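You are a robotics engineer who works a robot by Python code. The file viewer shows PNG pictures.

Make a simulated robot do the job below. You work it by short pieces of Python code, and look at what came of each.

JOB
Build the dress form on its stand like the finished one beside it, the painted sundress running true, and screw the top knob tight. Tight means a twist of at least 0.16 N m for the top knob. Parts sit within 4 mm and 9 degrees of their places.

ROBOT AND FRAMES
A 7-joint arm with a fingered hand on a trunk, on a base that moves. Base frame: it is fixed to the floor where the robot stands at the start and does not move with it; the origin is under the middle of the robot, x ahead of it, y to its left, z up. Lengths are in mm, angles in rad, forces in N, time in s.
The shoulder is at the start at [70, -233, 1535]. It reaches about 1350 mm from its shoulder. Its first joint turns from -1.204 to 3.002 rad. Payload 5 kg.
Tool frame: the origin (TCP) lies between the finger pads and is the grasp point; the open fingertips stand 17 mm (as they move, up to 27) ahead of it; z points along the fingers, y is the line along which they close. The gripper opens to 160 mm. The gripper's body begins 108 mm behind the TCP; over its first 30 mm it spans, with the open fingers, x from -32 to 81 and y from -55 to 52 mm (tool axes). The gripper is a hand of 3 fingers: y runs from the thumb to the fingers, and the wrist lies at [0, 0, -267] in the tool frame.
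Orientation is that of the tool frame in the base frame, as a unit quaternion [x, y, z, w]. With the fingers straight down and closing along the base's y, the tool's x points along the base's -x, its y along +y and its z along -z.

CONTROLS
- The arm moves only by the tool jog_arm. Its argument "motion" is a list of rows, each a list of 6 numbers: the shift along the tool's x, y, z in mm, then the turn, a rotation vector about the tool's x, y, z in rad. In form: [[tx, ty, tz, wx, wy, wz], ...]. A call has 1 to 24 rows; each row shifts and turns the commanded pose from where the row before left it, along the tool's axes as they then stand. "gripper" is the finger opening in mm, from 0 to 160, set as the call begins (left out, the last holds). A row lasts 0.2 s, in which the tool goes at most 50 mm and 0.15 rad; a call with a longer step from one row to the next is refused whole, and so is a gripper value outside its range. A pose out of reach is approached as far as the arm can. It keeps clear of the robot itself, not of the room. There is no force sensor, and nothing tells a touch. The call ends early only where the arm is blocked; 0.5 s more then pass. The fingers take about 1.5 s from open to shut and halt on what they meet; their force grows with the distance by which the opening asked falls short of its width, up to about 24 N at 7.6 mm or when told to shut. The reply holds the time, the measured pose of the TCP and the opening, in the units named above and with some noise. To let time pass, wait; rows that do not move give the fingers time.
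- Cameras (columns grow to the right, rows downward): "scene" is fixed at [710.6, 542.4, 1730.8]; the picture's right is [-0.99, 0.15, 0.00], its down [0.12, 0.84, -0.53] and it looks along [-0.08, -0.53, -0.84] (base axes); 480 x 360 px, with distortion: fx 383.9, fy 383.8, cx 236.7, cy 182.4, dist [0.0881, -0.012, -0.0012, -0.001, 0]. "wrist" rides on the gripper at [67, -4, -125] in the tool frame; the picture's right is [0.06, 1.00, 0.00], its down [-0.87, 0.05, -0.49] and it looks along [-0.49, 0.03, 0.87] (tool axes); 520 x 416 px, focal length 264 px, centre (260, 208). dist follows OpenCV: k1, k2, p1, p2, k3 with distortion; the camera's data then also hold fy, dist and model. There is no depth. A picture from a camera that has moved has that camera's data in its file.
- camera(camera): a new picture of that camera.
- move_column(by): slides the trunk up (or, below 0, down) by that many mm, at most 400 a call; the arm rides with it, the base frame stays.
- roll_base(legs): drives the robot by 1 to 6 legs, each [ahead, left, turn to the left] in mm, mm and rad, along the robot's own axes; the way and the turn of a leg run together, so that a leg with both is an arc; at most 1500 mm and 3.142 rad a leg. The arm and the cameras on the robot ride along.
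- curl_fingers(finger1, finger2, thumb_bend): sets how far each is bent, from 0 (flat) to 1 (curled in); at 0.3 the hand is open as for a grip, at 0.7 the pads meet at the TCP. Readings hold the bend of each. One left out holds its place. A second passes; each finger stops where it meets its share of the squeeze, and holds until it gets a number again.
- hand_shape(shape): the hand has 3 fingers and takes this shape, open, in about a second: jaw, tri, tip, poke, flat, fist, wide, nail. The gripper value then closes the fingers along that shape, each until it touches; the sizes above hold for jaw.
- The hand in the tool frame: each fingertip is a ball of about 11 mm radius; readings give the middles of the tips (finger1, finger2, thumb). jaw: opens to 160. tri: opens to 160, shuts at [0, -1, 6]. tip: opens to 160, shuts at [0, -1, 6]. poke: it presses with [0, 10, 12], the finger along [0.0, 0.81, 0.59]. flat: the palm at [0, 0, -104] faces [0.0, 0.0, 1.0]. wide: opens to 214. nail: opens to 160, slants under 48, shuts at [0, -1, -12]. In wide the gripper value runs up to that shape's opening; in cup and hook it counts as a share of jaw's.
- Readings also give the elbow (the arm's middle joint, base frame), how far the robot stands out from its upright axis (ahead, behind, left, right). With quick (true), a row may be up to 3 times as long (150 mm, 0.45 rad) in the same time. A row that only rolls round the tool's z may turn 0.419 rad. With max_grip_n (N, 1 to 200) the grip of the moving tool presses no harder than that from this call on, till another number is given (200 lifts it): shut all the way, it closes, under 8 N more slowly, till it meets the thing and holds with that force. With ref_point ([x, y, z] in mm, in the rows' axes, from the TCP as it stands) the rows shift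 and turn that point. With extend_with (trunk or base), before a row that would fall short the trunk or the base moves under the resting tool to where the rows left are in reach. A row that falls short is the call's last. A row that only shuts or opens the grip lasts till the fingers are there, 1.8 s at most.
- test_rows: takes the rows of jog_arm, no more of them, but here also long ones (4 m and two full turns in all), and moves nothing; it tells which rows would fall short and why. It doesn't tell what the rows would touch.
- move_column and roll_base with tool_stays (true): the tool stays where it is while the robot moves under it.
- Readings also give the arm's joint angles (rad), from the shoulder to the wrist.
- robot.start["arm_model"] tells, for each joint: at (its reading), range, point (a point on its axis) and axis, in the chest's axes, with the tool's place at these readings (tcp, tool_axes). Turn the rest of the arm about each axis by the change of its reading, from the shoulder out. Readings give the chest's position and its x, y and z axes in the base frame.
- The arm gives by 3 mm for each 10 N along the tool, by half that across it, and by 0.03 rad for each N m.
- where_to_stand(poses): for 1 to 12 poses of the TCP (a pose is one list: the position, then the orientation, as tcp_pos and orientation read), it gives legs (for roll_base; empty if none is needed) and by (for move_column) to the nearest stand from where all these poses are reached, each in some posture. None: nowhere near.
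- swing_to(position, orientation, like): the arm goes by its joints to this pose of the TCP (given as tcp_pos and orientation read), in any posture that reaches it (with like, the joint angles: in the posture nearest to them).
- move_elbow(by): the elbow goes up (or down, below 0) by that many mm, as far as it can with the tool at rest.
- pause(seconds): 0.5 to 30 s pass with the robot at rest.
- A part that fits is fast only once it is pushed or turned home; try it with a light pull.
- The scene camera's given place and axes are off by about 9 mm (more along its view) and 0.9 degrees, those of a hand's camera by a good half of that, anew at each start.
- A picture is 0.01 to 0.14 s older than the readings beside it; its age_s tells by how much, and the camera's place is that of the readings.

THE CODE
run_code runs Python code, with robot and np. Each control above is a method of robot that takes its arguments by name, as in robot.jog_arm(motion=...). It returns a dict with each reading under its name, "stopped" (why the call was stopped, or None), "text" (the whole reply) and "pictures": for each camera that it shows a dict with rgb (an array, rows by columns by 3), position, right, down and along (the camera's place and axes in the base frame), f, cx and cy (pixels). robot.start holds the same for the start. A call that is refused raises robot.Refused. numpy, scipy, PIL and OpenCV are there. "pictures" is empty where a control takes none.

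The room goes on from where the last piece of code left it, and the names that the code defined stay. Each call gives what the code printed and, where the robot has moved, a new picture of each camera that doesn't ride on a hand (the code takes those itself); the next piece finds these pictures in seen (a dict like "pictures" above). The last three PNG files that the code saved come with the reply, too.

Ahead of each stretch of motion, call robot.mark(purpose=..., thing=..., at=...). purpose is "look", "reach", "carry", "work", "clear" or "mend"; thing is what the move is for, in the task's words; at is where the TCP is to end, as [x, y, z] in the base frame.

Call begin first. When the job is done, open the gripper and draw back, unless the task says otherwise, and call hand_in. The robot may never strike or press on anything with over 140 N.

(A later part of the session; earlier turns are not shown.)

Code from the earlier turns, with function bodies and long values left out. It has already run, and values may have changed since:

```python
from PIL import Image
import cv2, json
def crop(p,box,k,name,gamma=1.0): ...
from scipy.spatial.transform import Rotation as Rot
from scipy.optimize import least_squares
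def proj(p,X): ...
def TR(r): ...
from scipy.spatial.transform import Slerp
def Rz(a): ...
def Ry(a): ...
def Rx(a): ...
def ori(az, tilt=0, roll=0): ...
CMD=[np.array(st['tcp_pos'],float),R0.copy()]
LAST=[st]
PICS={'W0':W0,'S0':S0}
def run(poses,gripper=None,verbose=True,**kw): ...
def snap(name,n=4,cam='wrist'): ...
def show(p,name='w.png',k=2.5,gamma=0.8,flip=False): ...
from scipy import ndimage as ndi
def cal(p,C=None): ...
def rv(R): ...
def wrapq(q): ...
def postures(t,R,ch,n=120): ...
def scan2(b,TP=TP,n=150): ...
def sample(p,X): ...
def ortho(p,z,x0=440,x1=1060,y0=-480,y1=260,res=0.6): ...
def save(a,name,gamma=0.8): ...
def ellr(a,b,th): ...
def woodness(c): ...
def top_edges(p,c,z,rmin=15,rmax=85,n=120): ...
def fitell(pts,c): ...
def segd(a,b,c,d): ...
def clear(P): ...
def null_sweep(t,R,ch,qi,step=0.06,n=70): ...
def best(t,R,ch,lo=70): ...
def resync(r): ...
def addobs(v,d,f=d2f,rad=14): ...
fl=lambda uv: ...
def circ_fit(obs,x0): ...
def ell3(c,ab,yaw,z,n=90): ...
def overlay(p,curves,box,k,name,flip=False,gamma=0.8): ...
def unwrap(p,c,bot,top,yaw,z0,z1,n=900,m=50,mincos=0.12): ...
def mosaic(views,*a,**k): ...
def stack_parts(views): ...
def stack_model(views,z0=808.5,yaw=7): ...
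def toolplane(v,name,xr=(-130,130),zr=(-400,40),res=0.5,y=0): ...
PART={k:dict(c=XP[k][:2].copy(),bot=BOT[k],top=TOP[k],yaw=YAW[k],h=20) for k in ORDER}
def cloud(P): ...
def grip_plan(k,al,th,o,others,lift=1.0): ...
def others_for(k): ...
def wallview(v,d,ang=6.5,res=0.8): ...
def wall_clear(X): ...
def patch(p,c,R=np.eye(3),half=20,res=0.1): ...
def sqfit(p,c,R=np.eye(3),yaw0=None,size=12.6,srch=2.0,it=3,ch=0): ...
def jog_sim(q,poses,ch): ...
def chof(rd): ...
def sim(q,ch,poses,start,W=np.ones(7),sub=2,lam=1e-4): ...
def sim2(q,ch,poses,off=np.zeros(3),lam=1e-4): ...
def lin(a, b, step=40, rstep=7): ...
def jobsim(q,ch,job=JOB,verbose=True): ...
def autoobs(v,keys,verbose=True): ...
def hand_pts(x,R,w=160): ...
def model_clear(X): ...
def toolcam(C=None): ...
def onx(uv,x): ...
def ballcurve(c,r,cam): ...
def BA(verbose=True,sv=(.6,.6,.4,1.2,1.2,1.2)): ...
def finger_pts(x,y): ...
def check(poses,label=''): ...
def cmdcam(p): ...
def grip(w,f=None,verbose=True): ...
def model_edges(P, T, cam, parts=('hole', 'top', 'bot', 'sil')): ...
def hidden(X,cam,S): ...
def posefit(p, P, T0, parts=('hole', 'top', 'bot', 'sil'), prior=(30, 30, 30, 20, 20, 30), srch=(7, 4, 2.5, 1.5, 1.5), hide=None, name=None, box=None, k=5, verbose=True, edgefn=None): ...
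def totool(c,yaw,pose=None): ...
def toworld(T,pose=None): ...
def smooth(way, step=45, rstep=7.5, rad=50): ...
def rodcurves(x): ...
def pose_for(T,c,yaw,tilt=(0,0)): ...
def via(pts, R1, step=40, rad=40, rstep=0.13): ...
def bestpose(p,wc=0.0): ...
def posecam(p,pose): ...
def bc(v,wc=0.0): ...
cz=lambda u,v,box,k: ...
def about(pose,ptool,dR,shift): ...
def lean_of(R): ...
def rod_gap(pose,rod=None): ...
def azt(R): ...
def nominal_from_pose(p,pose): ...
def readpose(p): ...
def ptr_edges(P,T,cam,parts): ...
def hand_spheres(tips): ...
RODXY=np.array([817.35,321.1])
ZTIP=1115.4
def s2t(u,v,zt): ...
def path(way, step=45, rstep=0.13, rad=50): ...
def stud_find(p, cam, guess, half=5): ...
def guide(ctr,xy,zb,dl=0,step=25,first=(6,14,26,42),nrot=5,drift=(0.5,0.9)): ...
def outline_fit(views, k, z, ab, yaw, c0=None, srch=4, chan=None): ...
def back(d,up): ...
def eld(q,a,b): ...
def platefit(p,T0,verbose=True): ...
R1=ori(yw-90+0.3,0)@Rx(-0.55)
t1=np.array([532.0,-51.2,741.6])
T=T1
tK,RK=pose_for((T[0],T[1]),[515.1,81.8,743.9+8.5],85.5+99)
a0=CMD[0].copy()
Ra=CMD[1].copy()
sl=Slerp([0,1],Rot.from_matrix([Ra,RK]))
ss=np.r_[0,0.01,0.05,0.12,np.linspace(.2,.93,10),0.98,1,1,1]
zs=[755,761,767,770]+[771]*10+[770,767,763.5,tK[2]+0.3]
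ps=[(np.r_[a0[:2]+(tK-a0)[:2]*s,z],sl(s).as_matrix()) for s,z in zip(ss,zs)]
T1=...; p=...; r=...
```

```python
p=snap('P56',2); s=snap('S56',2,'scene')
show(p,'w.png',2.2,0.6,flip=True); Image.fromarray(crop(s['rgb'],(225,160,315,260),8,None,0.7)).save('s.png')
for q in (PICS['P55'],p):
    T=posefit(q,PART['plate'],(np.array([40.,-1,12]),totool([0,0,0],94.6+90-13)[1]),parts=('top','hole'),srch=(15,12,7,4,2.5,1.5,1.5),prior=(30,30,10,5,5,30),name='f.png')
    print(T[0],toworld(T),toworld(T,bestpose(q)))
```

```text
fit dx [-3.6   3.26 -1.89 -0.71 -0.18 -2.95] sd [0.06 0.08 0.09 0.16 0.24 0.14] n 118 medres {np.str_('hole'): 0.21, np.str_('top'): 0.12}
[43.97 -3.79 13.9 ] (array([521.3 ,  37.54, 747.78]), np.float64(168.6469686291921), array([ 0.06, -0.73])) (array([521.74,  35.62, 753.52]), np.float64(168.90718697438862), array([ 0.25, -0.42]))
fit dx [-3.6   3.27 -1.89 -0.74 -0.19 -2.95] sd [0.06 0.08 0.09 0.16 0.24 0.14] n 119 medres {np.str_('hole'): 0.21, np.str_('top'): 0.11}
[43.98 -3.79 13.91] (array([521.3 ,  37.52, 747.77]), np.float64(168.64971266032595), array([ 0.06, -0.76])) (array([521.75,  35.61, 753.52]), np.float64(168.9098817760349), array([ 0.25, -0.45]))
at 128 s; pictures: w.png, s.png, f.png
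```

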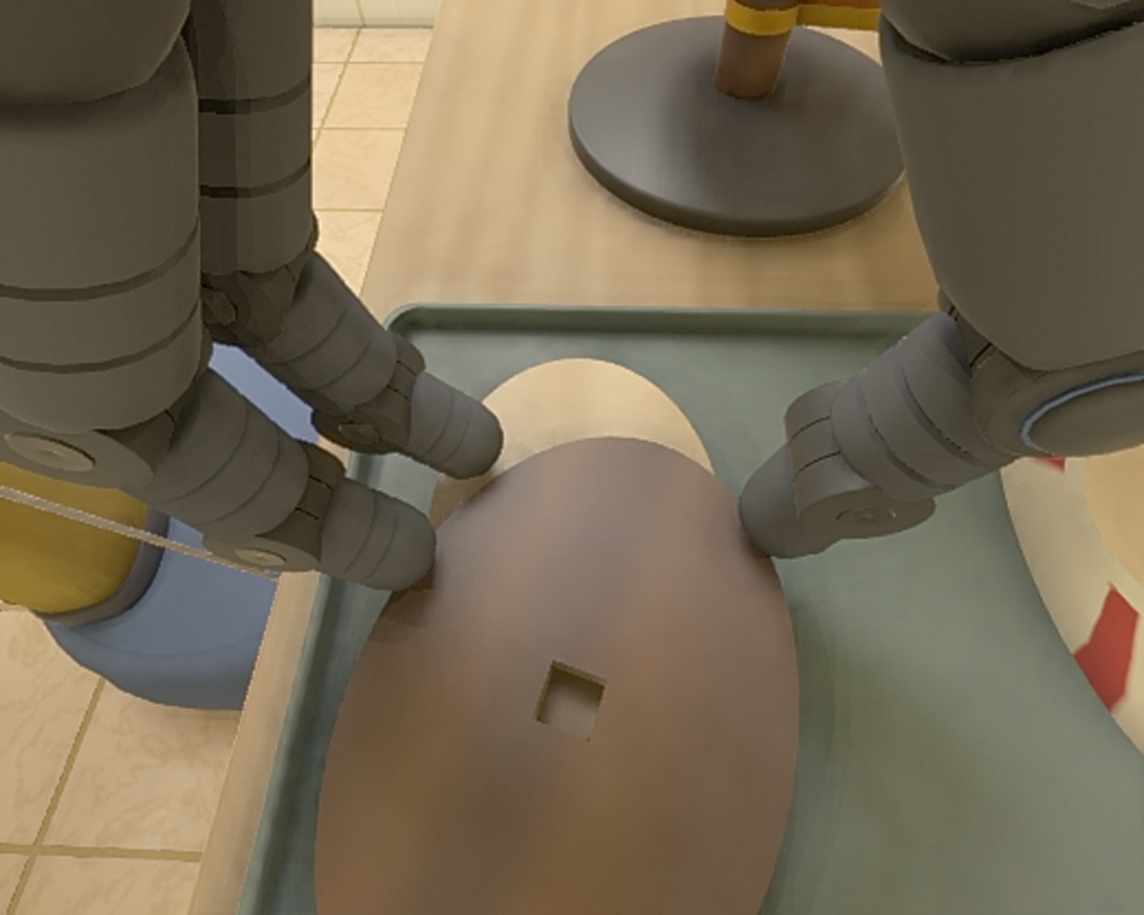

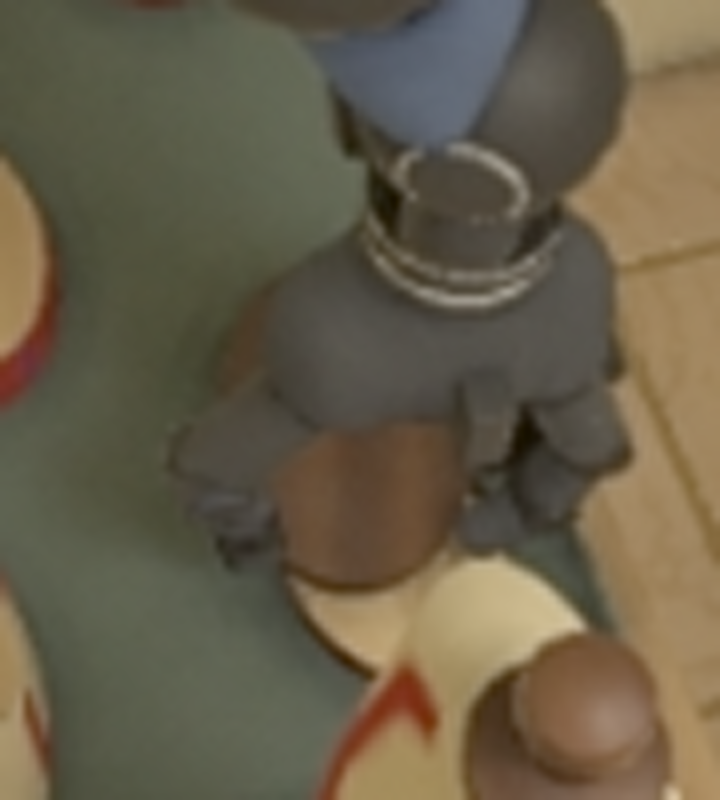

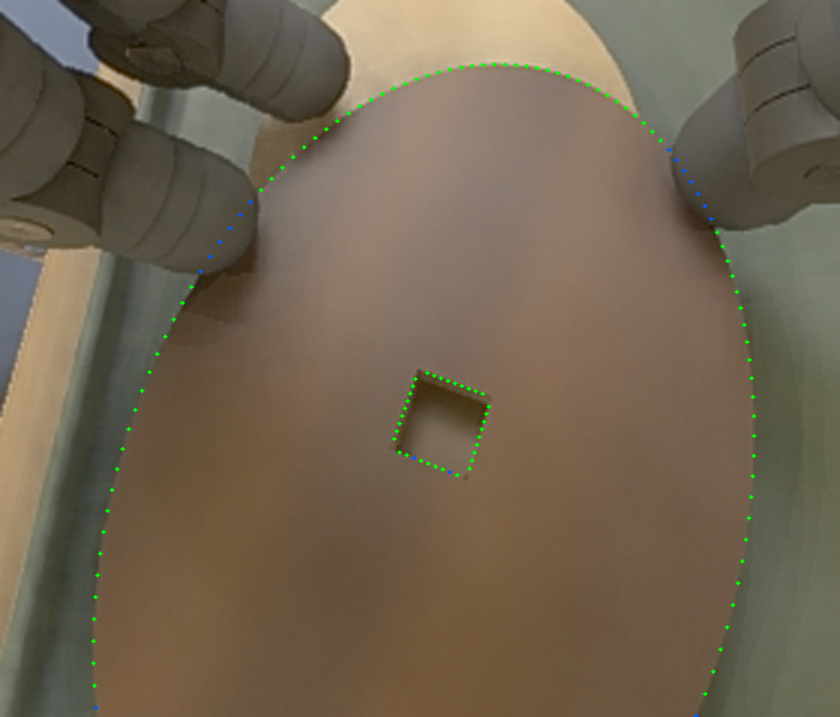

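```python
from scipy.optimize import minimize_scalar
_th=np.linspace(0,2*np.pi,720,endpoint=False)
def closest(P,q):
    # q in the part frame (origin top of hole); side surface only
    def seg(th):
        A=np.stack([P['top'][1]*np.cos(th),P['top'][0]*np.sin(th),0*th],-1); B=np.stack([P['bot'][1]*np.cos(th),P['bot'][0]*np.sin(th),0*th-P['h']],-1)
        s=np.clip(((q-A)*(B-A)).sum(-1)/((B-A)**2).sum(-1),0,1); X=A+s[...,None]*(B-A); return X,np.linalg.norm(X-q,axis=-1)
    X,d=seg(_th); t0=_th[d.argmin()]; X,d=seg(t0+np.linspace(-.01,.01,41)); j=d.argmin(); return X[j],d[j]
def touch(P,T,x,z,sg,r,y0=None):
    y=sg*95. if y0 is None else y0+sg*1.0
    for i in range(60):
        b=np.array([x,y,z]); q=T[1].T@(b-T[0]); X,d=closest(P,q); n=T[1]@(X-q)/d
        if abs(d-r)<1e-3: break
        if -sg*n[1]<0.25 and d<14: return None
        y-=sg*(d-r)*(1 if d>12 else 1/max(abs(n[1]),.5))
    return b,T[0]+T[1]@X,n
def creep(P,T,Rw,N=20,c=3.0,rho=0.65e-6,tmax=12,dt=0.2,mu=0.9,show=(0,3,6,9,12),fing=(0,1)):
    ab=(np.array(P['top'])+np.array(P['bot']))/2; Wt=np.pi*ab[0]*ab[1]*P['h']*rho*9.81; g=Rw.T@np.array([0,0,-Wt]); T=(T[0].copy(),T[1].copy()); T0=(T[0].copy(),T[1].copy())
    F=[(15,6,1,8.6),(-15,6,1,8.6),(0,5,-1,9.3)]; ys=[None]*3; out=[]
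    for it in range(int(tmax/dt)+1):
        C=[touch(P,T,x,z,sg,r,y) for (x,z,sg,r),y in zip(F,ys)]
        if any(k is None for k in C): out.append('LOST %.1f'%(it*dt)); break
        ys=[k[0][1] for k in C]; com=T[0]-T[1][:,2]*P['h']/2; lam=np.array([N/2,N/2,N])
        for k in range(4):
            A=np.zeros((12,12)); b=np.zeros(12); G=[]
            for i,(bb,X,n) in enumerate(C):
                r=X-com; S=np.array([[0,-r[2],r[1]],[r[2],0,-r[0]],[-r[1],r[0],0]]); V=np.zeros((3,12)); V[:,:3]=np.eye(3); V[:,3:6]=-S; V[1,6+i]=F[i][2]
                f=-lam[i]/c*V; f[:,9+i]+=n; A[:3]+=f; A[3:6]+=S@f; A[6+i]=n@V; G.append(V)
                if i<2: A[9+i]=f[1]; b[9+i]=-N/2
            b[:3]=-g; A[11,6:9]=[.5,.5,-1]; x=np.linalg.solve(A,b); lam=x[9:]
        ratio=max(np.linalg.norm(V@x)/c for V in G)
        if any(abs(it*dt-s)<1e-6 for s in show):
            d=Rw@(T[0]-T0[0]); w=np.degrees(rv(T[1]@T0[1].T)); out.append('t%g x%.1f z%.1f pitch%.1f roll%.1f yaw%.1f r%.2f'%(it*dt,(T[0]-T0[0])[0],d[2],w[1],w[0],w[2],ratio))
        if ratio>mu: out.append('SLIP %.1f'%(it*dt)); break
        dR=Rot.from_rotvec(x[3:6]*dt).as_matrix(); T=(com+x[:3]*dt+dR@(T[0]-com),dR@T[1])
    return ' | '.join(out)
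def gpose(P,th,o,hmid,dyaw=0,roll=0):
    # hand at az 90 leaning th; part with its long axis along az 90+dyaw; tip middle hmid above the part's bottom
    R=ori(90,th)@Rx(roll); mid=np.array([0,-o,hmid]); t=mid-5.6*R[:,2]
    return totool([0,0,P['h']],dyaw,(t,R)),R
PART['plate']['h']=8.2; PL=PART['plate']
for c_ in(2,3): print('calib c',c_,creep(PL,*gpose(PL,0,0,8.2+2.6,roll=-.5),N=7,c=c_,show=(0,.6,2)))
for th,o,hm in[(0,0,4.1),(9,16,4.1),(9,16,5.6),(9,16,2.6),(12,16,4.1),(12,16,5.1),(12,16,3.1),(12,16,2.1),(15,14,4.1),(15,14,3.1)]:
    print(th,o,hm,creep(PL,*gpose(PL,th,o,hm,roll=-.5),N=20,c=2.6,show=(3,6,9)))
```

```text
calib c 2 t0 x0.0 z0.0 pitch0.0 roll0.0 yaw0.0 r0.37 | t0.6 x0.0 z-0.4 pitch0.0 roll0.0 yaw-0.0 r0.44 | t2 x0.0 z-1.7 pitch-0.0 roll0.1 yaw-0.0 r0.66 | SLIP 3.0
calib c 3 t0 x0.0 z0.0 pitch0.0 roll0.0 yaw0.0 r0.37 | t0.6 x0.0 z-0.7 pitch-0.0 roll0.0 yaw-0.0 r0.47 | t2 x0.0 z-2.8 pitch0.0 roll0.2 yaw-0.0 r0.95 | SLIP 2.0
0 0 4.1 t3 x-0.0 z-0.1 pitch-0.0 roll0.0 yaw-0.0 r0.01 | t6 x-0.0 z-0.2 pitch-0.0 roll0.0 yaw-0.0 r0.01 | t9 x-0.0 z-0.3 pitch0.0 roll0.0 yaw-0.0 r0.01
9 16 4.1 t3 x-1.2 z-0.1 pitch0.1 roll0.0 yaw-0.0 r0.18 | t6 x-2.6 z-0.3 pitch0.3 roll0.0 yaw-0.0 r0.19 | t9 x-4.0 z-0.5 pitch0.5 roll0.0 yaw-0.0 r0.21
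9 16 5.6 t3 x-1.2 z-0.1 pitch0.1 roll0.0 yaw-0.0 r0.18 | t6 x-2.6 z-0.3 pitch0.4 roll0.0 yaw-0.0 r0.19 | t9 x-4.0 z-0.9 pitch1.4 roll0.1 yaw-0.1 r0.23
9 16 2.6 t3 x-1.2 z-0.1 pitch0.1 roll0.0 yaw-0.0 r0.18 | t6 x-2.6 z-0.3 pitch0.3 roll0.0 yaw-0.0 r0.19 | t9 x-4.1 z-0.5 pitch0.5 roll0.0 yaw-0.0 r0.21
12 16 4.1 t3 x-1.2 z-0.1 pitch-0.1 roll0.0 yaw-0.0 r0.18 | t6 x-2.5 z-0.2 pitch-0.2 roll0.0 yaw-0.0 r0.19 | t9 x-4.0 z-0.3 pitch-0.2 roll0.0 yaw-0.0 r0.21
12 16 5.1 t3 x-1.2 z-0.2 pitch0.3 roll0.1 yaw-0.0 r0.18 | t6 x-2.5 z-0.9 pitch1.6 roll0.3 yaw-0.1 r0.25 | t9 x-3.7 z-2.6 pitch5.1 roll0.8 yaw-0.2 r0.46 | SLIP 11.0
12 16 3.1 t3 x-1.2 z-0.1 pitch-0.1 roll0.0 yaw-0.0 r0.18 | t6 x-2.5 z-0.2 pitch-0.2 roll0.0 yaw-0.0 r0.19 | t9 x-4.0 z-0.3 pitch-0.2 roll0.0 yaw-0.0 r0.21
12 16 2.1 t3 x-1.4 z-0.6 pitch3.1 roll-0.5 yaw0.1 r0.34 | SLIP 5.6
15 14 4.1 t3 x-1.0 z0.0 pitch-0.5 roll0.0 yaw-0.0 r0.16 | t6 x-2.2 z0.0 pitch-0.9 roll0.0 yaw-0.0 r0.17 | t9 x-3.4 z0.0 pitch-1.2 roll0.0 yaw-0.0 r0.19
15 14 3.1 t3 x-1.1 z-0.3 pitch1.7 roll-0.3 yaw0.1 r0.21 | t6 x-2.4 z-1.0 pitch6.3 roll-1.0 yaw0.2 r0.51 | SLIP 7.4
at 128 s; pictures: none, as the robot has not moved
```

```python
s=PICS['S56']; cs=cal(s); t,R=bestpose(PICS['P56'])
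box=(240,150,320,240); k=11; im=crop(s['rgb'],box,k,None,0.5).copy()
def pl(im,cam,X,box,k,col):
    for u in proj(cam,np.array(X,float)): cv2.circle(im,tuple(np.round(((u-box[:2]+.5)*k-.5)*16).astype(int)),40,col,-1,cv2.LINE_AA,4)
B=[[x,y,z] for x in(-50,) for y in(-8,8) for z in(-122,-155)]; pl(im,cs,np.array(B)@R.T+t,np.array(box),k,(0,255,0))
B=[[-32,y,-104] for y in(-50,-25,0,25,50)]; pl(im,cs,np.array(B)@R.T+t,np.array(box),k,(255,0,0))
pl(im,cs,np.array(PICS['P55']['read']['fingertips'])@R.T+t,np.array(box),k,(0,200,255))
Image.fromarray(im).save('s.png')
```

```text
at 128 s; pictures: s.png
```

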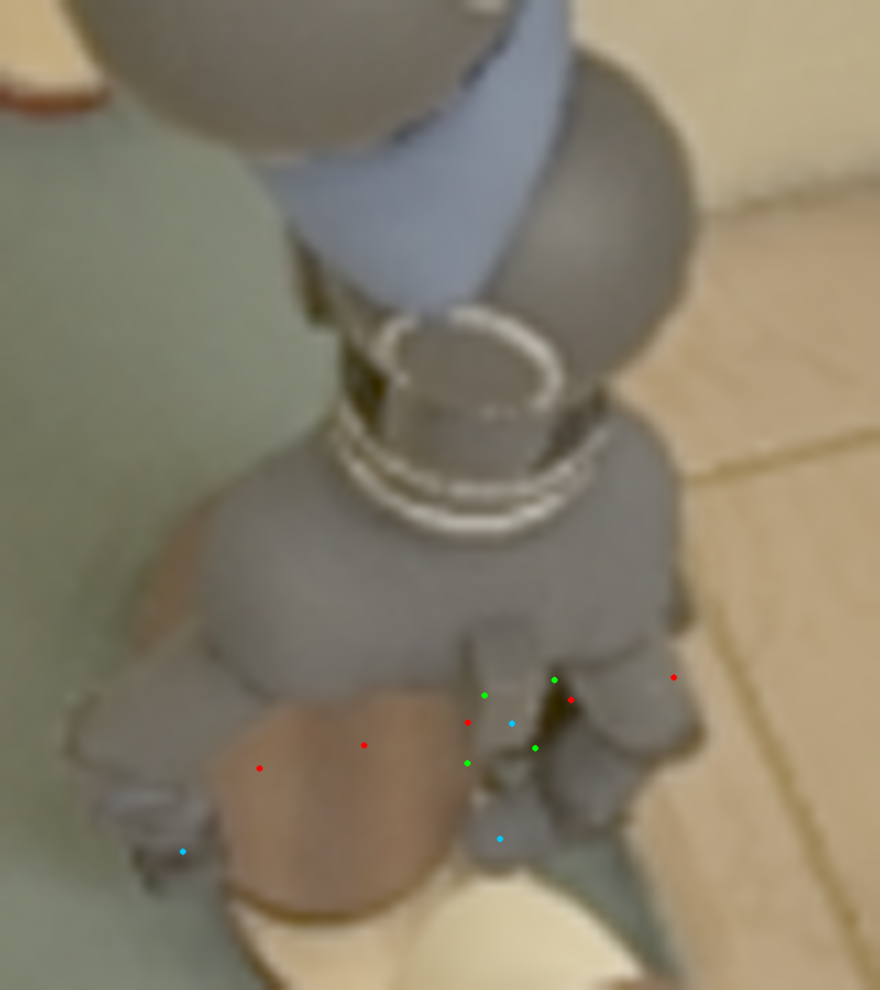

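```python
FING=[(15,6,1,11.),(-15,6,1,11.),(0,5,-1,12.)]
def gplan(P,th,o,hmid,roll=-0.5,dyaw=None):
    # in-tool pose of the part for which both fingers touch together; the hole lies o ahead of the tips' middle
    def f(dy,yc=0):
        T,R=gpose(P,th,o,hmid,dy,roll); T=(T[0]+R.T@np.array([yc,0,0]),T[1]); ys=[touch(P,T,*F)[0][1] for F in FING]; return T,R,ys
    if dyaw is None:
        a=f(0)[2]; b=f(-10)[2]; dyaw=-10*(a[0]-a[1])/((a[0]-a[1])-(b[0]-b[1])) if abs(o)>.1 or th else 0
    T,R,ys=f(dyaw); yc=((ys[0]+ys[1])/2+ys[2]+1)/2; T,R,ys=f(dyaw,yc)
    return dict(T=T,R=R,dyaw=dyaw,ys=np.array(ys),w=(ys[0]+ys[1])/2-ys[2]-23)
def rodx(T,z):
    u=T[1][:,2]; return (T[0]+u*(z-T[0][2])/u[2])[:2]
for th,o,dy in[(11,19,None),(11,19,0),(11,19,-5),(10,22,None),(11,22,-6)]:
    g=gplan(PL,th,o,4.1,dyaw=dy); print(th,o,'dyaw %.1f w %.1f'%(g['dyaw'],g['w']),g['ys'],'T',g['T'][0],'rod at palm',rodx(g['T'],-104),'block',rodx(g['T'],-122)); print('   ',creep(PL,g['T'],g['R'],N=20,c=2.4,show=(3,6,9)))
```

```text
11 19 dyaw -25.8 w 95.9 [ 58.55  59.35 -59.95] T [-19.43  -2.92   5.18] rod at palm [-40.66  -1.97] block [-44.15  -1.81]
    t3 x-1.6 z-0.1 pitch-0.1 roll-0.3 yaw-1.7 r0.46 | t6 x-3.3 z-0.1 pitch-0.1 roll-0.6 yaw-3.3 r0.46 | t9 x-5.2 z-0.3 pitch-0.1 roll-0.9 yaw-4.8 r0.47
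11 19 dyaw 0.0 w 91.2 [ 53.86  59.38 -57.62] T [-19.43   0.58   5.21] rod at palm [-40.66   1.53] block [-44.16   1.69]
    t3 x-1.4 z-0.1 pitch0.1 roll0.0 yaw-0.0 r0.21 | t6 x-2.8 z-0.3 pitch0.2 roll0.0 yaw-0.0 r0.23 | t9 x-4.4 z-0.5 pitch0.5 roll0.0 yaw-0.0 r0.25
11 19 dyaw -5.0 w 91.4 [ 54.5   58.92 -57.71] T [-19.43  -0.16   5.2 ] rod at palm [-40.66   0.8 ] block [-44.16   0.95]
    t3 x-1.4 z-0.1 pitch0.1 roll-0.1 yaw-0.4 r0.25 | t6 x-2.8 z-0.3 pitch0.2 roll-0.1 yaw-0.7 r0.26 | t9 x-4.4 z-0.4 pitch0.4 roll-0.2 yaw-1.1 r0.28
10 22 dyaw -30.6 w 96.3 [ 58.38  59.87 -60.13] T [-22.38  -4.06   5.35] rod at palm [-41.66  -3.1 ] block [-44.83  -2.95]
    t3 x-2.0 z-0.1 pitch0.0 roll-0.3 yaw-1.9 r0.55 | t6 x-4.1 z-0.3 pitch0.2 roll-0.7 yaw-3.7 r0.56 | t9 x-6.4 z-0.5 pitch0.4 roll-1.0 yaw-5.4 r0.57
11 22 dyaw -6.0 w 90.3 [ 53.55  58.71 -57.13] T [-22.38  -0.42   5.77] rod at palm [-43.72   0.54] block [-47.21   0.69]
    t3 x-1.6 z-0.2 pitch0.2 roll-0.1 yaw-0.5 r0.30 | t6 x-3.3 z-0.4 pitch0.5 roll-0.2 yaw-0.9 r0.31 | t9 x-5.1 z-0.7 pitch0.8 roll-0.2 yaw-1.3 r0.33
at 128 s; pictures: none, as the robot has not moved
```

```python
G=gplan(PL,11,19,4.1,dyaw=0)
tg,Rg=pose_for(G['T'],[521.75,37.5,752.0],-11.1); print(tg,azt(Rg))
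a0=CMD[0].copy(); sl=Slerp([0,1],Rot.from_matrix([CMD[1],Rg]))
ps=[(np.r_[a0[:2]+(tg-a0)[:2]*s,z],sl(s).as_matrix()) for s,z in zip((0,0.04,.25,.55,.82,.96,1,1),(769,773,774,772,768,761,tg[2]+2,tg[2]))]
if check(ps):
    robot.mark(purpose='mend',thing='hem plate',at=[float(v) for v in tg])
    r=run(ps,gripper=108,max_grip_n=200); print(r['fingertips'])
    p=snap('P57',4); T=platefit(p,G['T']); print('want',G['T'][0],np.degrees(rv(T[1]@G['T'][1].T))); show(p,'w.png',2.2,0.6,flip=True)
```

```text
[518.5   17.69 753.4 ] (np.float64(78.89999999999999), np.float64(11.011217954947663))
 n 8 err 0.0 arm clear [122.  99. 321.] hand-model 115 swing 124..134 marg [1.94 1.22 0.59 0.44 0.64 1.42 2.37] qend [ 0.92  1.35 -1.98  2.02 -0.44 -0.4  -0.63]
    every row is in reach
t 130.4 tcp [516.9  15.6 754.5] err [-1.6  -2.09  1.1 ] rot [-0.36  0.05 -0.12] w 109.0 q [0.899, 1.339, -1.96, 2.011, -0.438, -0.408, -0.634] elbow [464.5, -345.7, 1423.7] None
[[14.8, 65.0, 6.4], [-14.8, 63.3, 6.1], [-0.8, -65.8, 4.6]]
T [-19.45   1.33   3.81] world (array([520.97,  37.39, 753.38]), np.float64(-10.889729039350994), array([-0.05, -0.35]))
    horiz 20.8 above top -8.3 inplane angle 17
    horiz 14.2 above top -2.6 inplane angle 2
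    horiz 20.6 above top -4.8 inplane angle 9
want [-19.43   0.58   5.21] [-0.05 -0.36 -0.21]
at 130 s; pictures: scene, w.png
```

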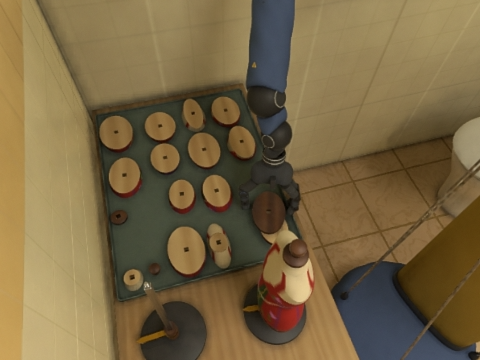

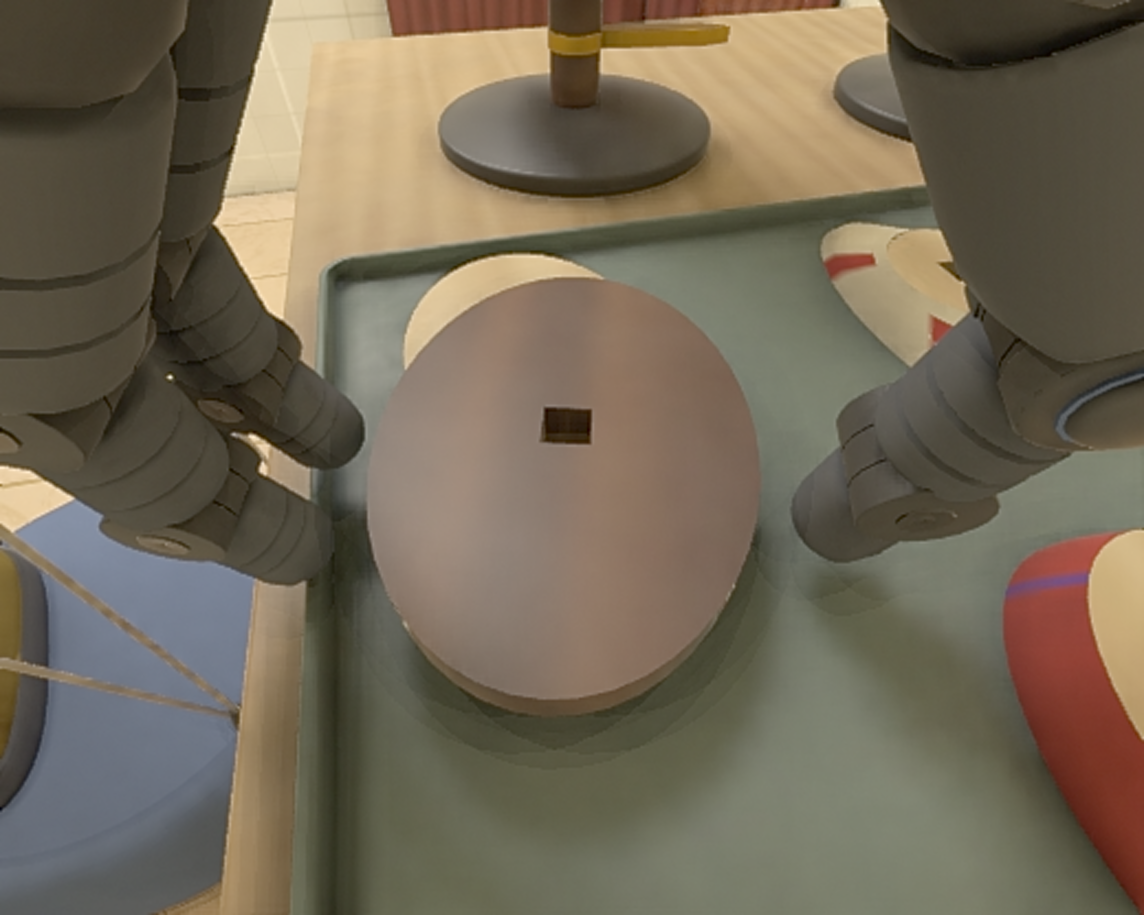

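```python
robot.mark(purpose='reach',thing='hem plate',at=[float(v) for v in CMD[0]+[0,0,1.5]])
r=run([(CMD[0]+[0,0,1.5],CMD[1])]); p=snap('P58',3); T=platefit(p,T)
if abs(T[0][2]-5.2)<0.8:
    grip(0,18); p=snap('P59',3); T=platefit(p,T); print(np.degrees(rv(T[1]@G['T'][1].T))); show(p,'w.png',2.2,0.6,flip=True)
```

```text
t 131.2 tcp [518.5  14.9 754.7] err [ 0.   -2.79 -0.2 ] rot [-0.36  0.05 -0.12] w 109.0 q [0.899, 1.342, -1.96, 2.014, -0.44, -0.41, -0.634] elbow [463.8, -345.1, 1422.1] None
T [-18.96   0.76   5.17] world (array([521.48,  37.07, 753.44]), np.float64(-10.988189123688347), array([ 0.06, -0.39]))
    horiz 21.2 above top -7.0 inplane angle 17
    horiz 14.7 above top -1.3 inplane angle 2
    horiz 20.0 above top -3.2 inplane angle 9
grip t 132.9 w 85.2 tips [[15.1, 48.9, 5.6], [-14.8, 53.9, 6.0], [0.3, -56.2, 4.9]] bend [0.51, 0.48, 0.48] err [ 0.   -2.89 -0.2 ] None
T [-19.52  -1.25   5.11] world (array([523.55,  37.22, 753.59]), np.float64(-11.068939811530166), array([ 0. , -0.3]))
    horiz 8.1 above top -6.5 inplane angle 20
    horiz 7.4 above top -1.3 inplane angle 3
    horiz 8.9 above top -3.9 inplane angle 11
[-0.07 -0.3  -0.02]
at 133 s; pictures: scene, w.png
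```

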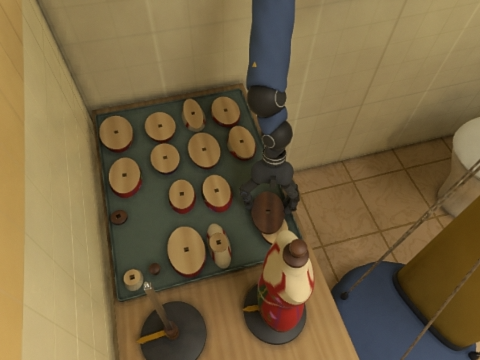

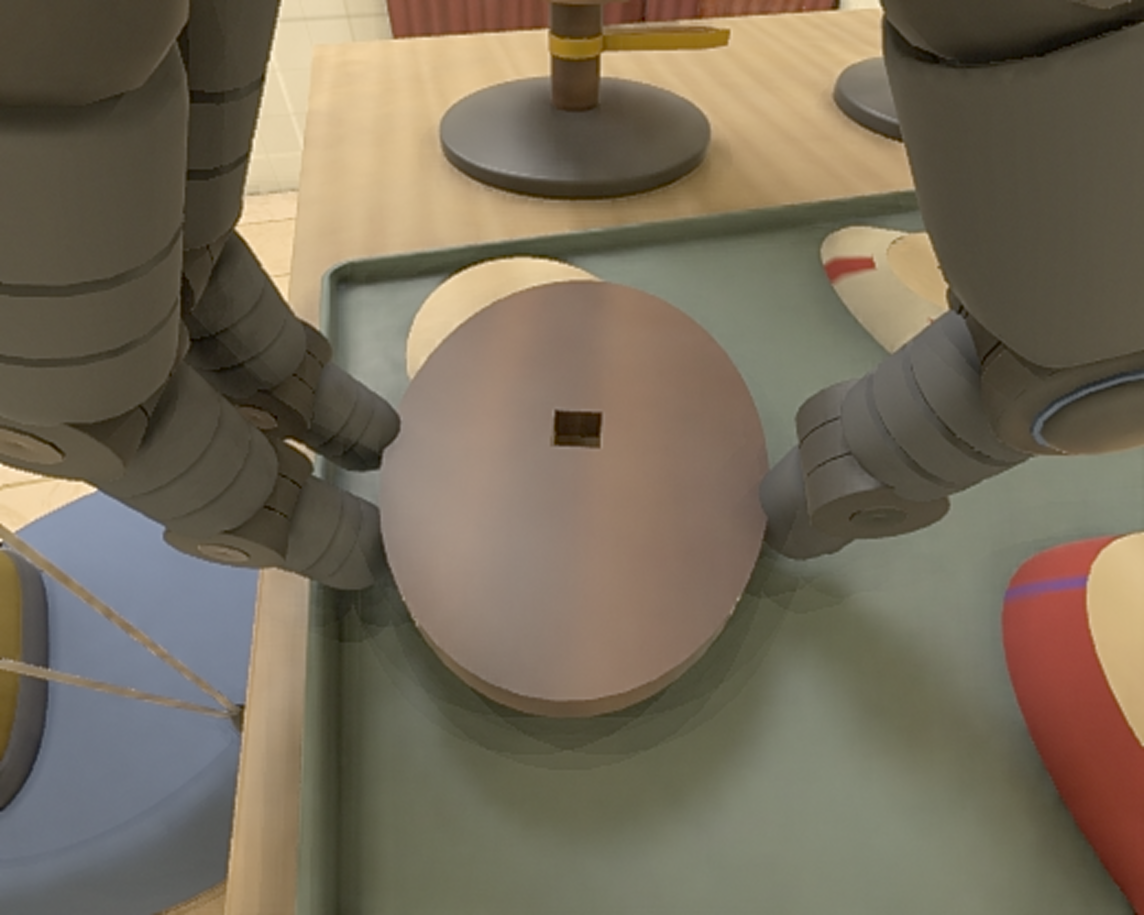

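```python
Tc=(T[0]+np.array([-2.0,0,-0.3]),T[1])
tr,Rr=pose_for(Tc,[RODXY[0],RODXY[1],ZTIP+8.2+7],7.5); print(tr,azt(Rr))
robot.mark(purpose='carry',thing='hem plate',at=[float(v) for v in tr])
r=run([(CMD[0]+[0,0,z],CMD[1]) for z in(5,16,28)]); p=snap('P60',2); T=platefit(p,T); print(np.degrees(rv(T[1]@G['T'][1].T)))
assert abs(T[0][2]-5)<1.2 and r['width']>82
Rm=Slerp([0,1],Rot.from_matrix([CMD[1],Rr]))(0.5).as_matrix()
ps=path([([640,70,930],Rm,120),(tr+[-25,-70,22],Rr,60),(tr+[0,0,16],Rr,14),(tr,Rr)])
print('model',min(np.hypot(*(t+R@T[0]-[560,310,0])[:2]) for t,R in ps))
for t,R in ps[-7:]: print(t+R@T[0])
ok=check(ps)
```

```text
[ 819.02  299.09 1131.34] (np.float64(97.48065329037877), np.float64(10.711457476882378))
t 134.0 tcp [518.6  14.6 784.1] err [ 0.1  -3.09  1.2 ] rot [-0.36  0.05 -0.12] w 85.1 q [0.922, 1.381, -1.937, 2.063, -0.49, -0.417, -0.616] elbow [457.3, -350.5, 1439.8] None
T [-19.63  -1.26   5.44] world (array([523.6 ,  37.38, 781.29]), np.float64(-10.935222301428345), array([0.06, 0.11]))
    horiz 8.2 above top -6.5 inplane angle 20
    horiz 7.4 above top -1.0 inplane angle 3
    horiz 8.9 above top -3.8 inplane angle 11
[-0.06  0.12 -0.15]
model 210.74204314674293
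[ 719.73  172.53 1043.7 ]
[ 739.97  193.89 1073.68]
[ 760.21  215.24 1103.66]
[ 780.4   238.95 1131.59]
[ 799.97  271.82 1148.17]
[ 814.67  311.21 1145.96]
[ 817.59  319.38 1129.63]
 n 15 err 0.0 arm clear [ 92. 198. 249.] hand-model 89 swing 99..130 marg [1.43 1.17 0.65 0.42 0.09 1.61 2.39] qend [ 1.52  0.94 -1.6   1.79 -1.35  0.05 -0.46]
    every row is in reach
at 134 s; pictures: scene
```

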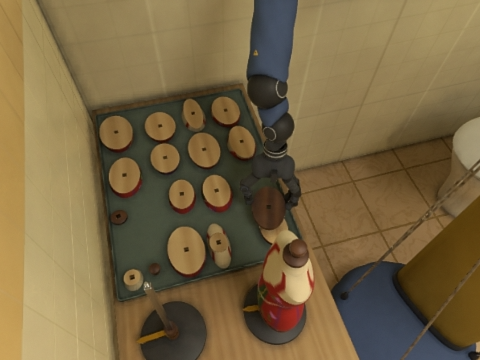

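```python
def body_spheres(tips):
    S=list(hand_spheres(tips))
    for (x,y,z) in tips:
        sg=np.sign(y); way=np.array([[x,y+sg*10,z-25],[x,sg*72,-55],[x,sg*48,-105]])
        for a,b in zip(way[:-1],way[1:]):
            for f in np.linspace(0,1,6): S.append((*(a+(b-a)*f),15.))
    for y in(-35,-18,0,18,35):
        for z in(-125,-150): S.append((0,y,z,27))
    for z in(-128,-140,-152): S.append((-40,0,z,11))
    for z in(-175,-200,-230): S.append((0,0,z,42))
    S.append((0,0,-267,60)); return np.array(S)
def fitw(cam,P,T0,S=None,parts=('hole','top'),prior=(10,10,.3,.3,.3,10),srch=(4,2.5,1.5,1.2),name=None,hide=None,k=10):
    img=np.sqrt(np.clip(cam['rgb'],0,255)*255); x=np.zeros(6); H,W=img.shape[:2]
    def TT(x): return T0[0]+x[:3],Rot.from_rotvec(np.radians(x[3:])).as_matrix()@T0[1]
    for sr in srch:
        t,R=TT(x); M,Tn,lab=model_edges(P,(t,R),cam,parts); X=M@R.T+t; uv=proj(cam,X); d=proj(cam,X+Tn@R.T*.2)-uv; d/=np.linalg.norm(d,axis=1,keepdims=True); n=np.c_[-d[:,1],d[:,0]]
        ok=(uv>6).all(1)&(uv<[W-7,H-7]).all(1)
        if S is not None: ok&=~hidden(X,cam,S)
        if hide is not None: ok&=~hide(X,lab)
        rr=np.arange(-sr-1,sr+1.01,.2); Q=uv[:,None]+rr[None,:,None]*n[:,None]
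        C=np.mean([np.stack([ndi.map_coordinates(img[...,i],[Q[...,1]+o*d[:,1:],Q[...,0]+o*d[:,:1]],order=1) for i in range(3)],-1) for o in(-.5,0,.5)],0)
        g=np.linalg.norm(ndi.gaussian_filter1d(C,2.5,axis=1,order=1),axis=-1)*5; g[:,:4]=0; g[:,-4:]=0
        j=(g*np.exp(-.5*(rr/(1.3*sr))**2)).argmax(1); gm=g[np.arange(len(j)),j]; w=np.clip(g-.7*gm[:,None],0,None)*(np.abs(rr[None]-rr[j][:,None])<1.1)
        off=(w*rr).sum(1)/(w.sum(1)+1e-9); ok&=gm>4; E=uv+off[:,None]*n
        def f(x):
            t,R=TT(x); return np.r_[((proj(cam,M[ok]@R.T+t)-E[ok])*n[ok]).sum(1)/0.4,x/prior]
        s=least_squares(f,x,loss='cauchy',f_scale=max(1,sr/2)); x=s.x
    t,R=TT(x); res=s.fun[:-6]*.4
    if name:
        uv=proj(cam,M@R.T+t); box=np.array([max(0,int(uv[:,0].min())-10),max(0,int(uv[:,1].min())-10),min(W,int(uv[:,0].max())+10),min(H,int(uv[:,1].max())+10)]); k=int(min(k,800//(box[3]-box[1]),900//(box[2]-box[0]))); im=crop(cam['rgb'],box,k,None,0.7).copy()
        for u,o in zip(uv,ok): cv2.circle(im,tuple(np.round(((u-box[:2]+.5)*k-.5)*16).astype(int)),20,(0,255,0) if o else (0,90,255),-1,cv2.LINE_AA,4)
        cv2.drawMarker(im,tuple(np.round((proj(cam,np.array([[*RODXY,ZTIP]]))[0]-box[:2]+.5)*k-.5).astype(int)),(255,0,0),cv2.MARKER_CROSS,10,1)
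        Image.fromarray(im).save(name)
    return t,R,int(ok.sum()),round(float(np.median(np.abs(res))),2)
def atrod(P,T,tag,n=3,parts=('top','hole'),wparts=None,hide=None):
    p=snap('P'+tag,n); s=snap('S'+tag,n,'scene')
    T=posefit(p,P,T,parts=wparts or parts,srch=(7,4,2.5,1.5,1.5),prior=(30,30,10,3,3,30),verbose=False,name='f.png',hide=hide)
    bp=bestpose(p); c,yw,tl=toworld(T,bp); print('T',T[0],'| cmd',toworld(T),'| read',c,round(yw,1),tl)
    S=body_spheres(p['read']['fingertips']); S[:,:3]=S[:,:3]@bp[1].T+bp[0]
    t,R,m,e=fitw(cal(s),P,(c,bp[1]@T[1]),S,parts,name='s.png'); print('scene',t,'yaw %.1f'%np.degrees(np.arctan2(R[1,0],R[0,0])),m,e,'off rod: scene',t[:2]-RODXY,'read',c[:2]-RODXY)
    return T,t,c
r=run(ps); print(r['fingertips'])
T,ts,tw=atrod(PL,T,'61'); show(PICS['P61'],'w.png',2,0.6,flip=True)
```

```text
t 138.2 tcp [ 819.3  299.9 1130.4] err [ 0.28  0.81 -0.94] rot [-0.35  0.05  0.06] w 84.4 q [1.665, 0.929, -1.787, 1.82, -1.26, 0.096, -0.419] elbow [654.4, -146.6, 1555.1] None
[[15.1, 48.9, 5.6], [-14.8, 53.9, 6.0], [0.3, -56.2, 4.9]]
T [-20.08  -1.39   6.  ] | cmd (array([ 817.64,  319.93, 1129.17]), np.float64(7.652176753326693), array([-0.09,  0.37])) | read [ 818.36  320.82 1127.49] 7.7 [-0.11  0.56]
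scene [ 817.62  322.11 1127.53] yaw 8.5 161 0.23 off rod: scene [0.27 1.01] read [ 1.01 -0.28]
at 138 s; pictures: scene, f.png, s.png, w.png
```

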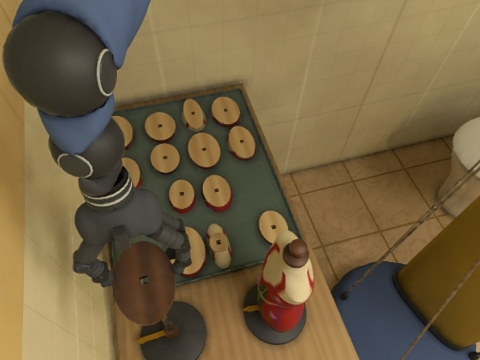

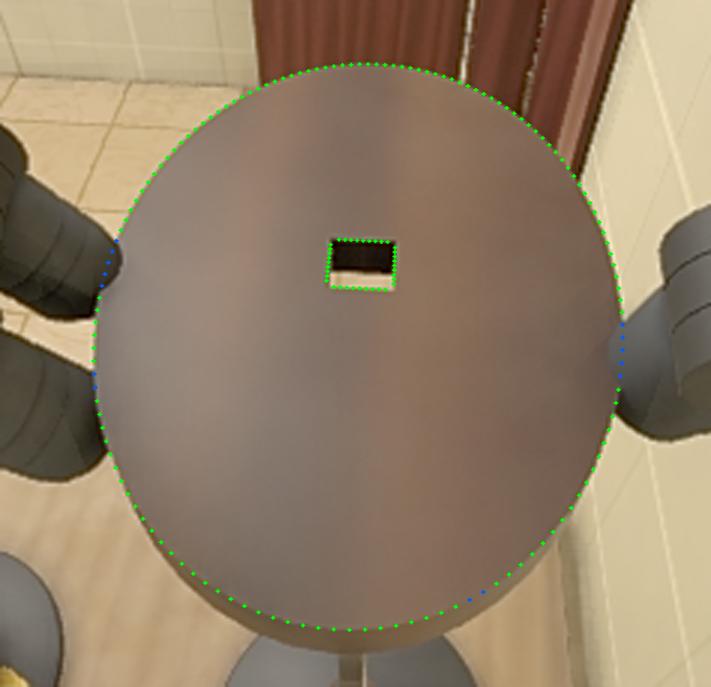

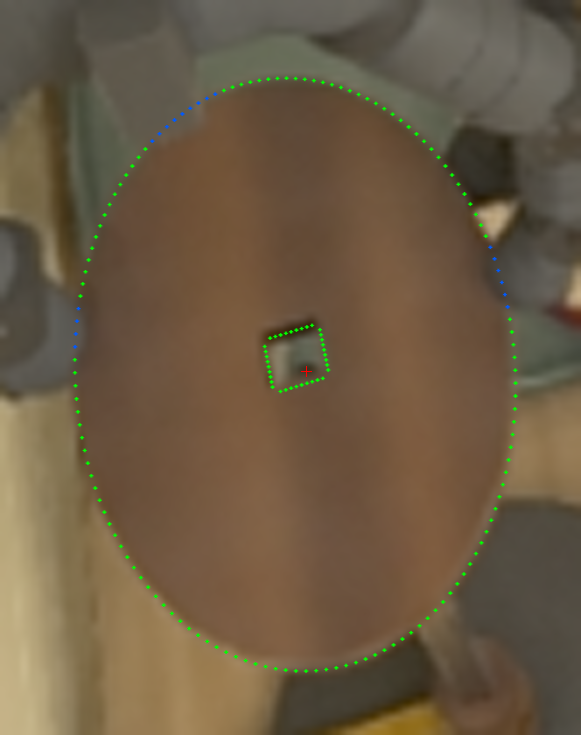

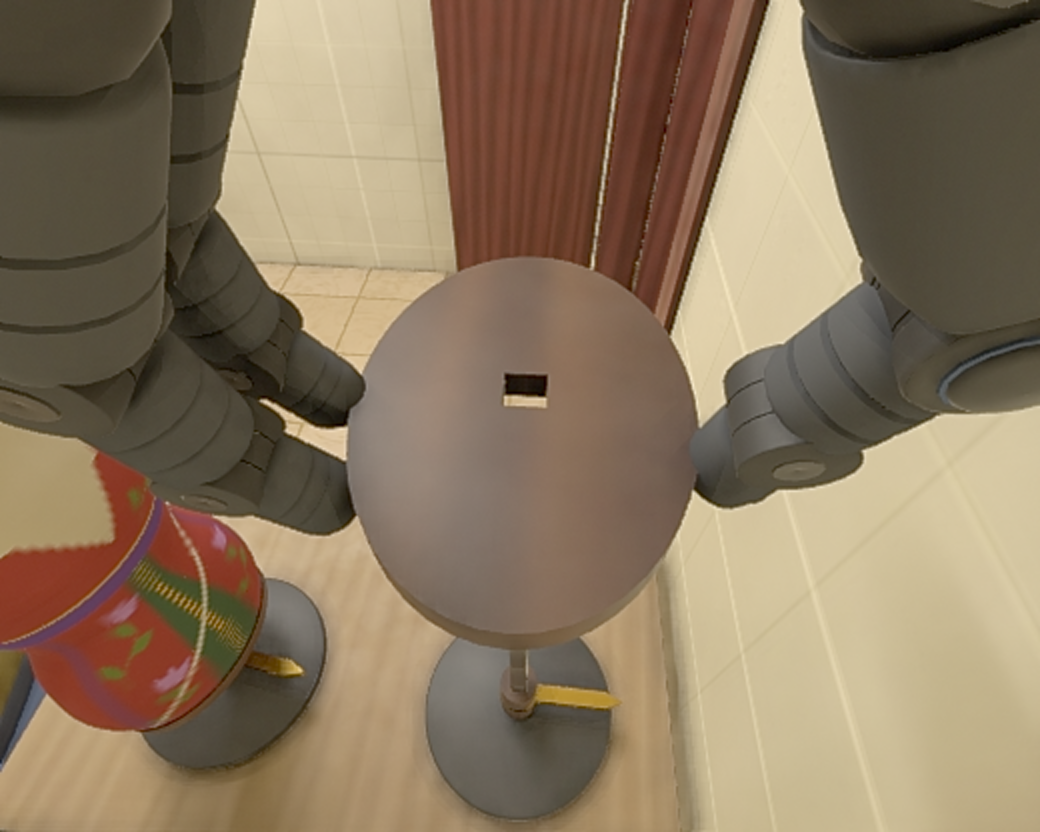

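```python
a0=CMD[0].copy(); R=Rz(-0.4)@CMD[1]; c0=a0+CMD[1]@T[0]+np.array([-0.6,-0.4,0])
ps=[(c0+[0,0,-d]-R@T[0],R) for d in(4,11,18,24,31,40)]
robot.mark(purpose='carry',thing='hem plate',at=[float(RODXY[0]+2),float(RODXY[1]-21),810.])
r=run(ps); print(r['fingertips'])
T,ts,tw=atrod(PL,T,'62',parts=('top',))
print([ (T[1].T@(np.array(tp)-T[0]))[2].round(1) for tp in r['fingertips']])
```

```text
t 139.8 tcp [ 818.3  298.8 1088.2] err [ 0.03  0.12 -3.14] rot [-0.28  0.19 -0.1 ] w 84.5 q [1.609, 0.923, -1.796, 1.801, -1.215, 0.058, -0.429] elbow [655.8, -146.2, 1532.1] None
[[15.1, 48.9, 5.6], [-14.8, 53.9, 6.0], [0.3, -56.2, 4.9]]
T [-18.38  -1.52   5.77] | cmd (array([ 817.38,  317.85, 1089.08]), np.float64(7.37208605177744), array([ 0.19, -2.08])) | read [ 817.91  318.53 1086.73] 7.3 [ 0.25 -1.91]
scene [ 817.41  322.3  1086.81] yaw 7.8 122 0.15 off rod: scene [0.06 1.2 ] read [ 0.56 -2.57]
[np.float64(-4.4), np.float64(-0.3), np.float64(-2.4)]
at 142 s; pictures: scene, f.png, s.png
```

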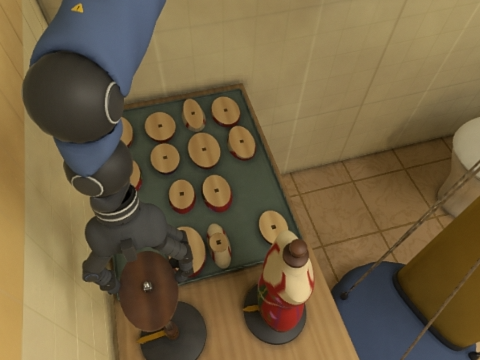

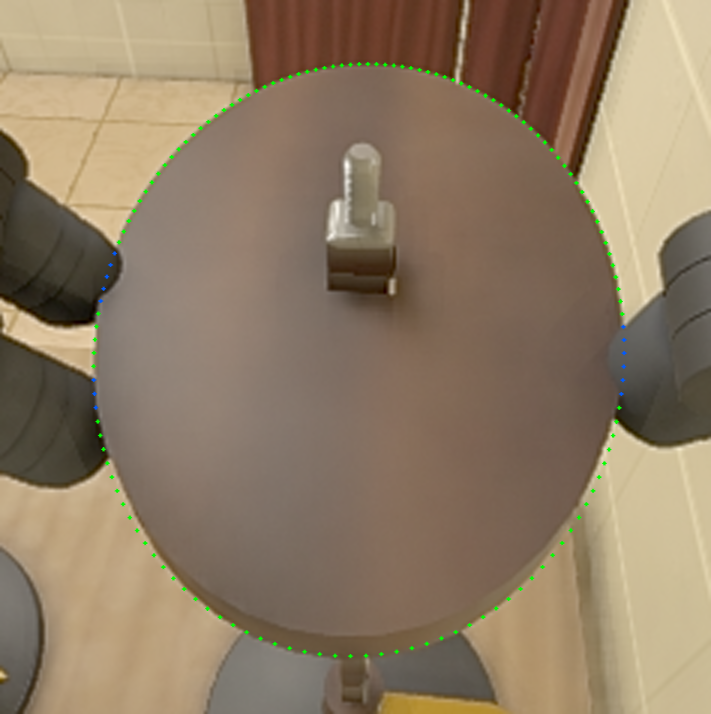

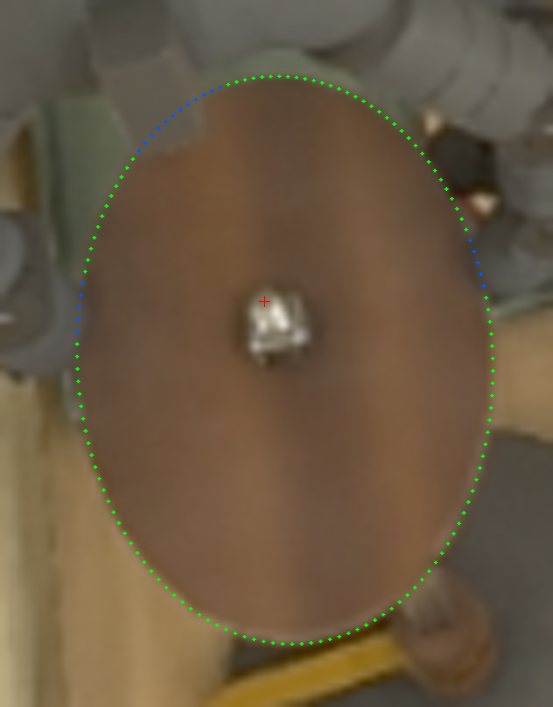

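```python
T=posefit(PICS['P62'],PL,(np.array([-20.1,-1.4,6.2]),totool([0,0,0],7.3)[1]),parts=('top','bot'),srch=(2.5,1.5,1.5),prior=(30,30,10,3,3,30),verbose=False)
print(T[0],toworld(T),[ (T[1].T@(np.array(tp)-T[0]))[2].round(1) for tp in LAST[0]['fingertips']])
c0=CMD[0]+CMD[1]@T[0]; ps=[]
for i,z in enumerate((1080,1062,1040,1018,1000,987,977,969,961,955)):
    R=CMD[1]@Ry(-3.2*min(1,(i+1)/4)); f=(c0[2]-z)/360
    ps.append((np.r_[c0[:2]+f*np.array([.5,.9]),z]-R@T[0],R))
print(azt(ps[-1][1]),rod_gap(ps[-1]),ps[-1][0])
r=run(ps); print(r['fingertips'])
p=snap('P63',1); s=snap('S63',1,'scene'); show(p,'w.png',2,0.6,flip=True)
```

```text
[-19.98  -0.61   5.45] (array([ 816.29,  319.24, 1089.69]), np.float64(8.929490317666748), array([-2.15, -0.82])) [np.float64(-4.0), np.float64(1.1), np.float64(-5.6)]
(np.float64(97.05543078030014), np.float64(13.909431676683424)) [-3.6  8.8] [818.46 298.96 955.5 ]
t 149.1 tcp [818.3 299.4 955.2] err [-0.16  0.44 -0.3 ] rot [-0.12  0.08  0.01] w 84.4 q [1.435, 0.909, -1.843, 1.703, -1.002, -0.009, -0.543] elbow [656.7, -139.1, 1467.4] None
[[15.1, 48.9, 5.6], [-14.8, 53.9, 6.0], [0.3, -56.2, 4.9]]
at 150 s; pictures: scene, w.png
```

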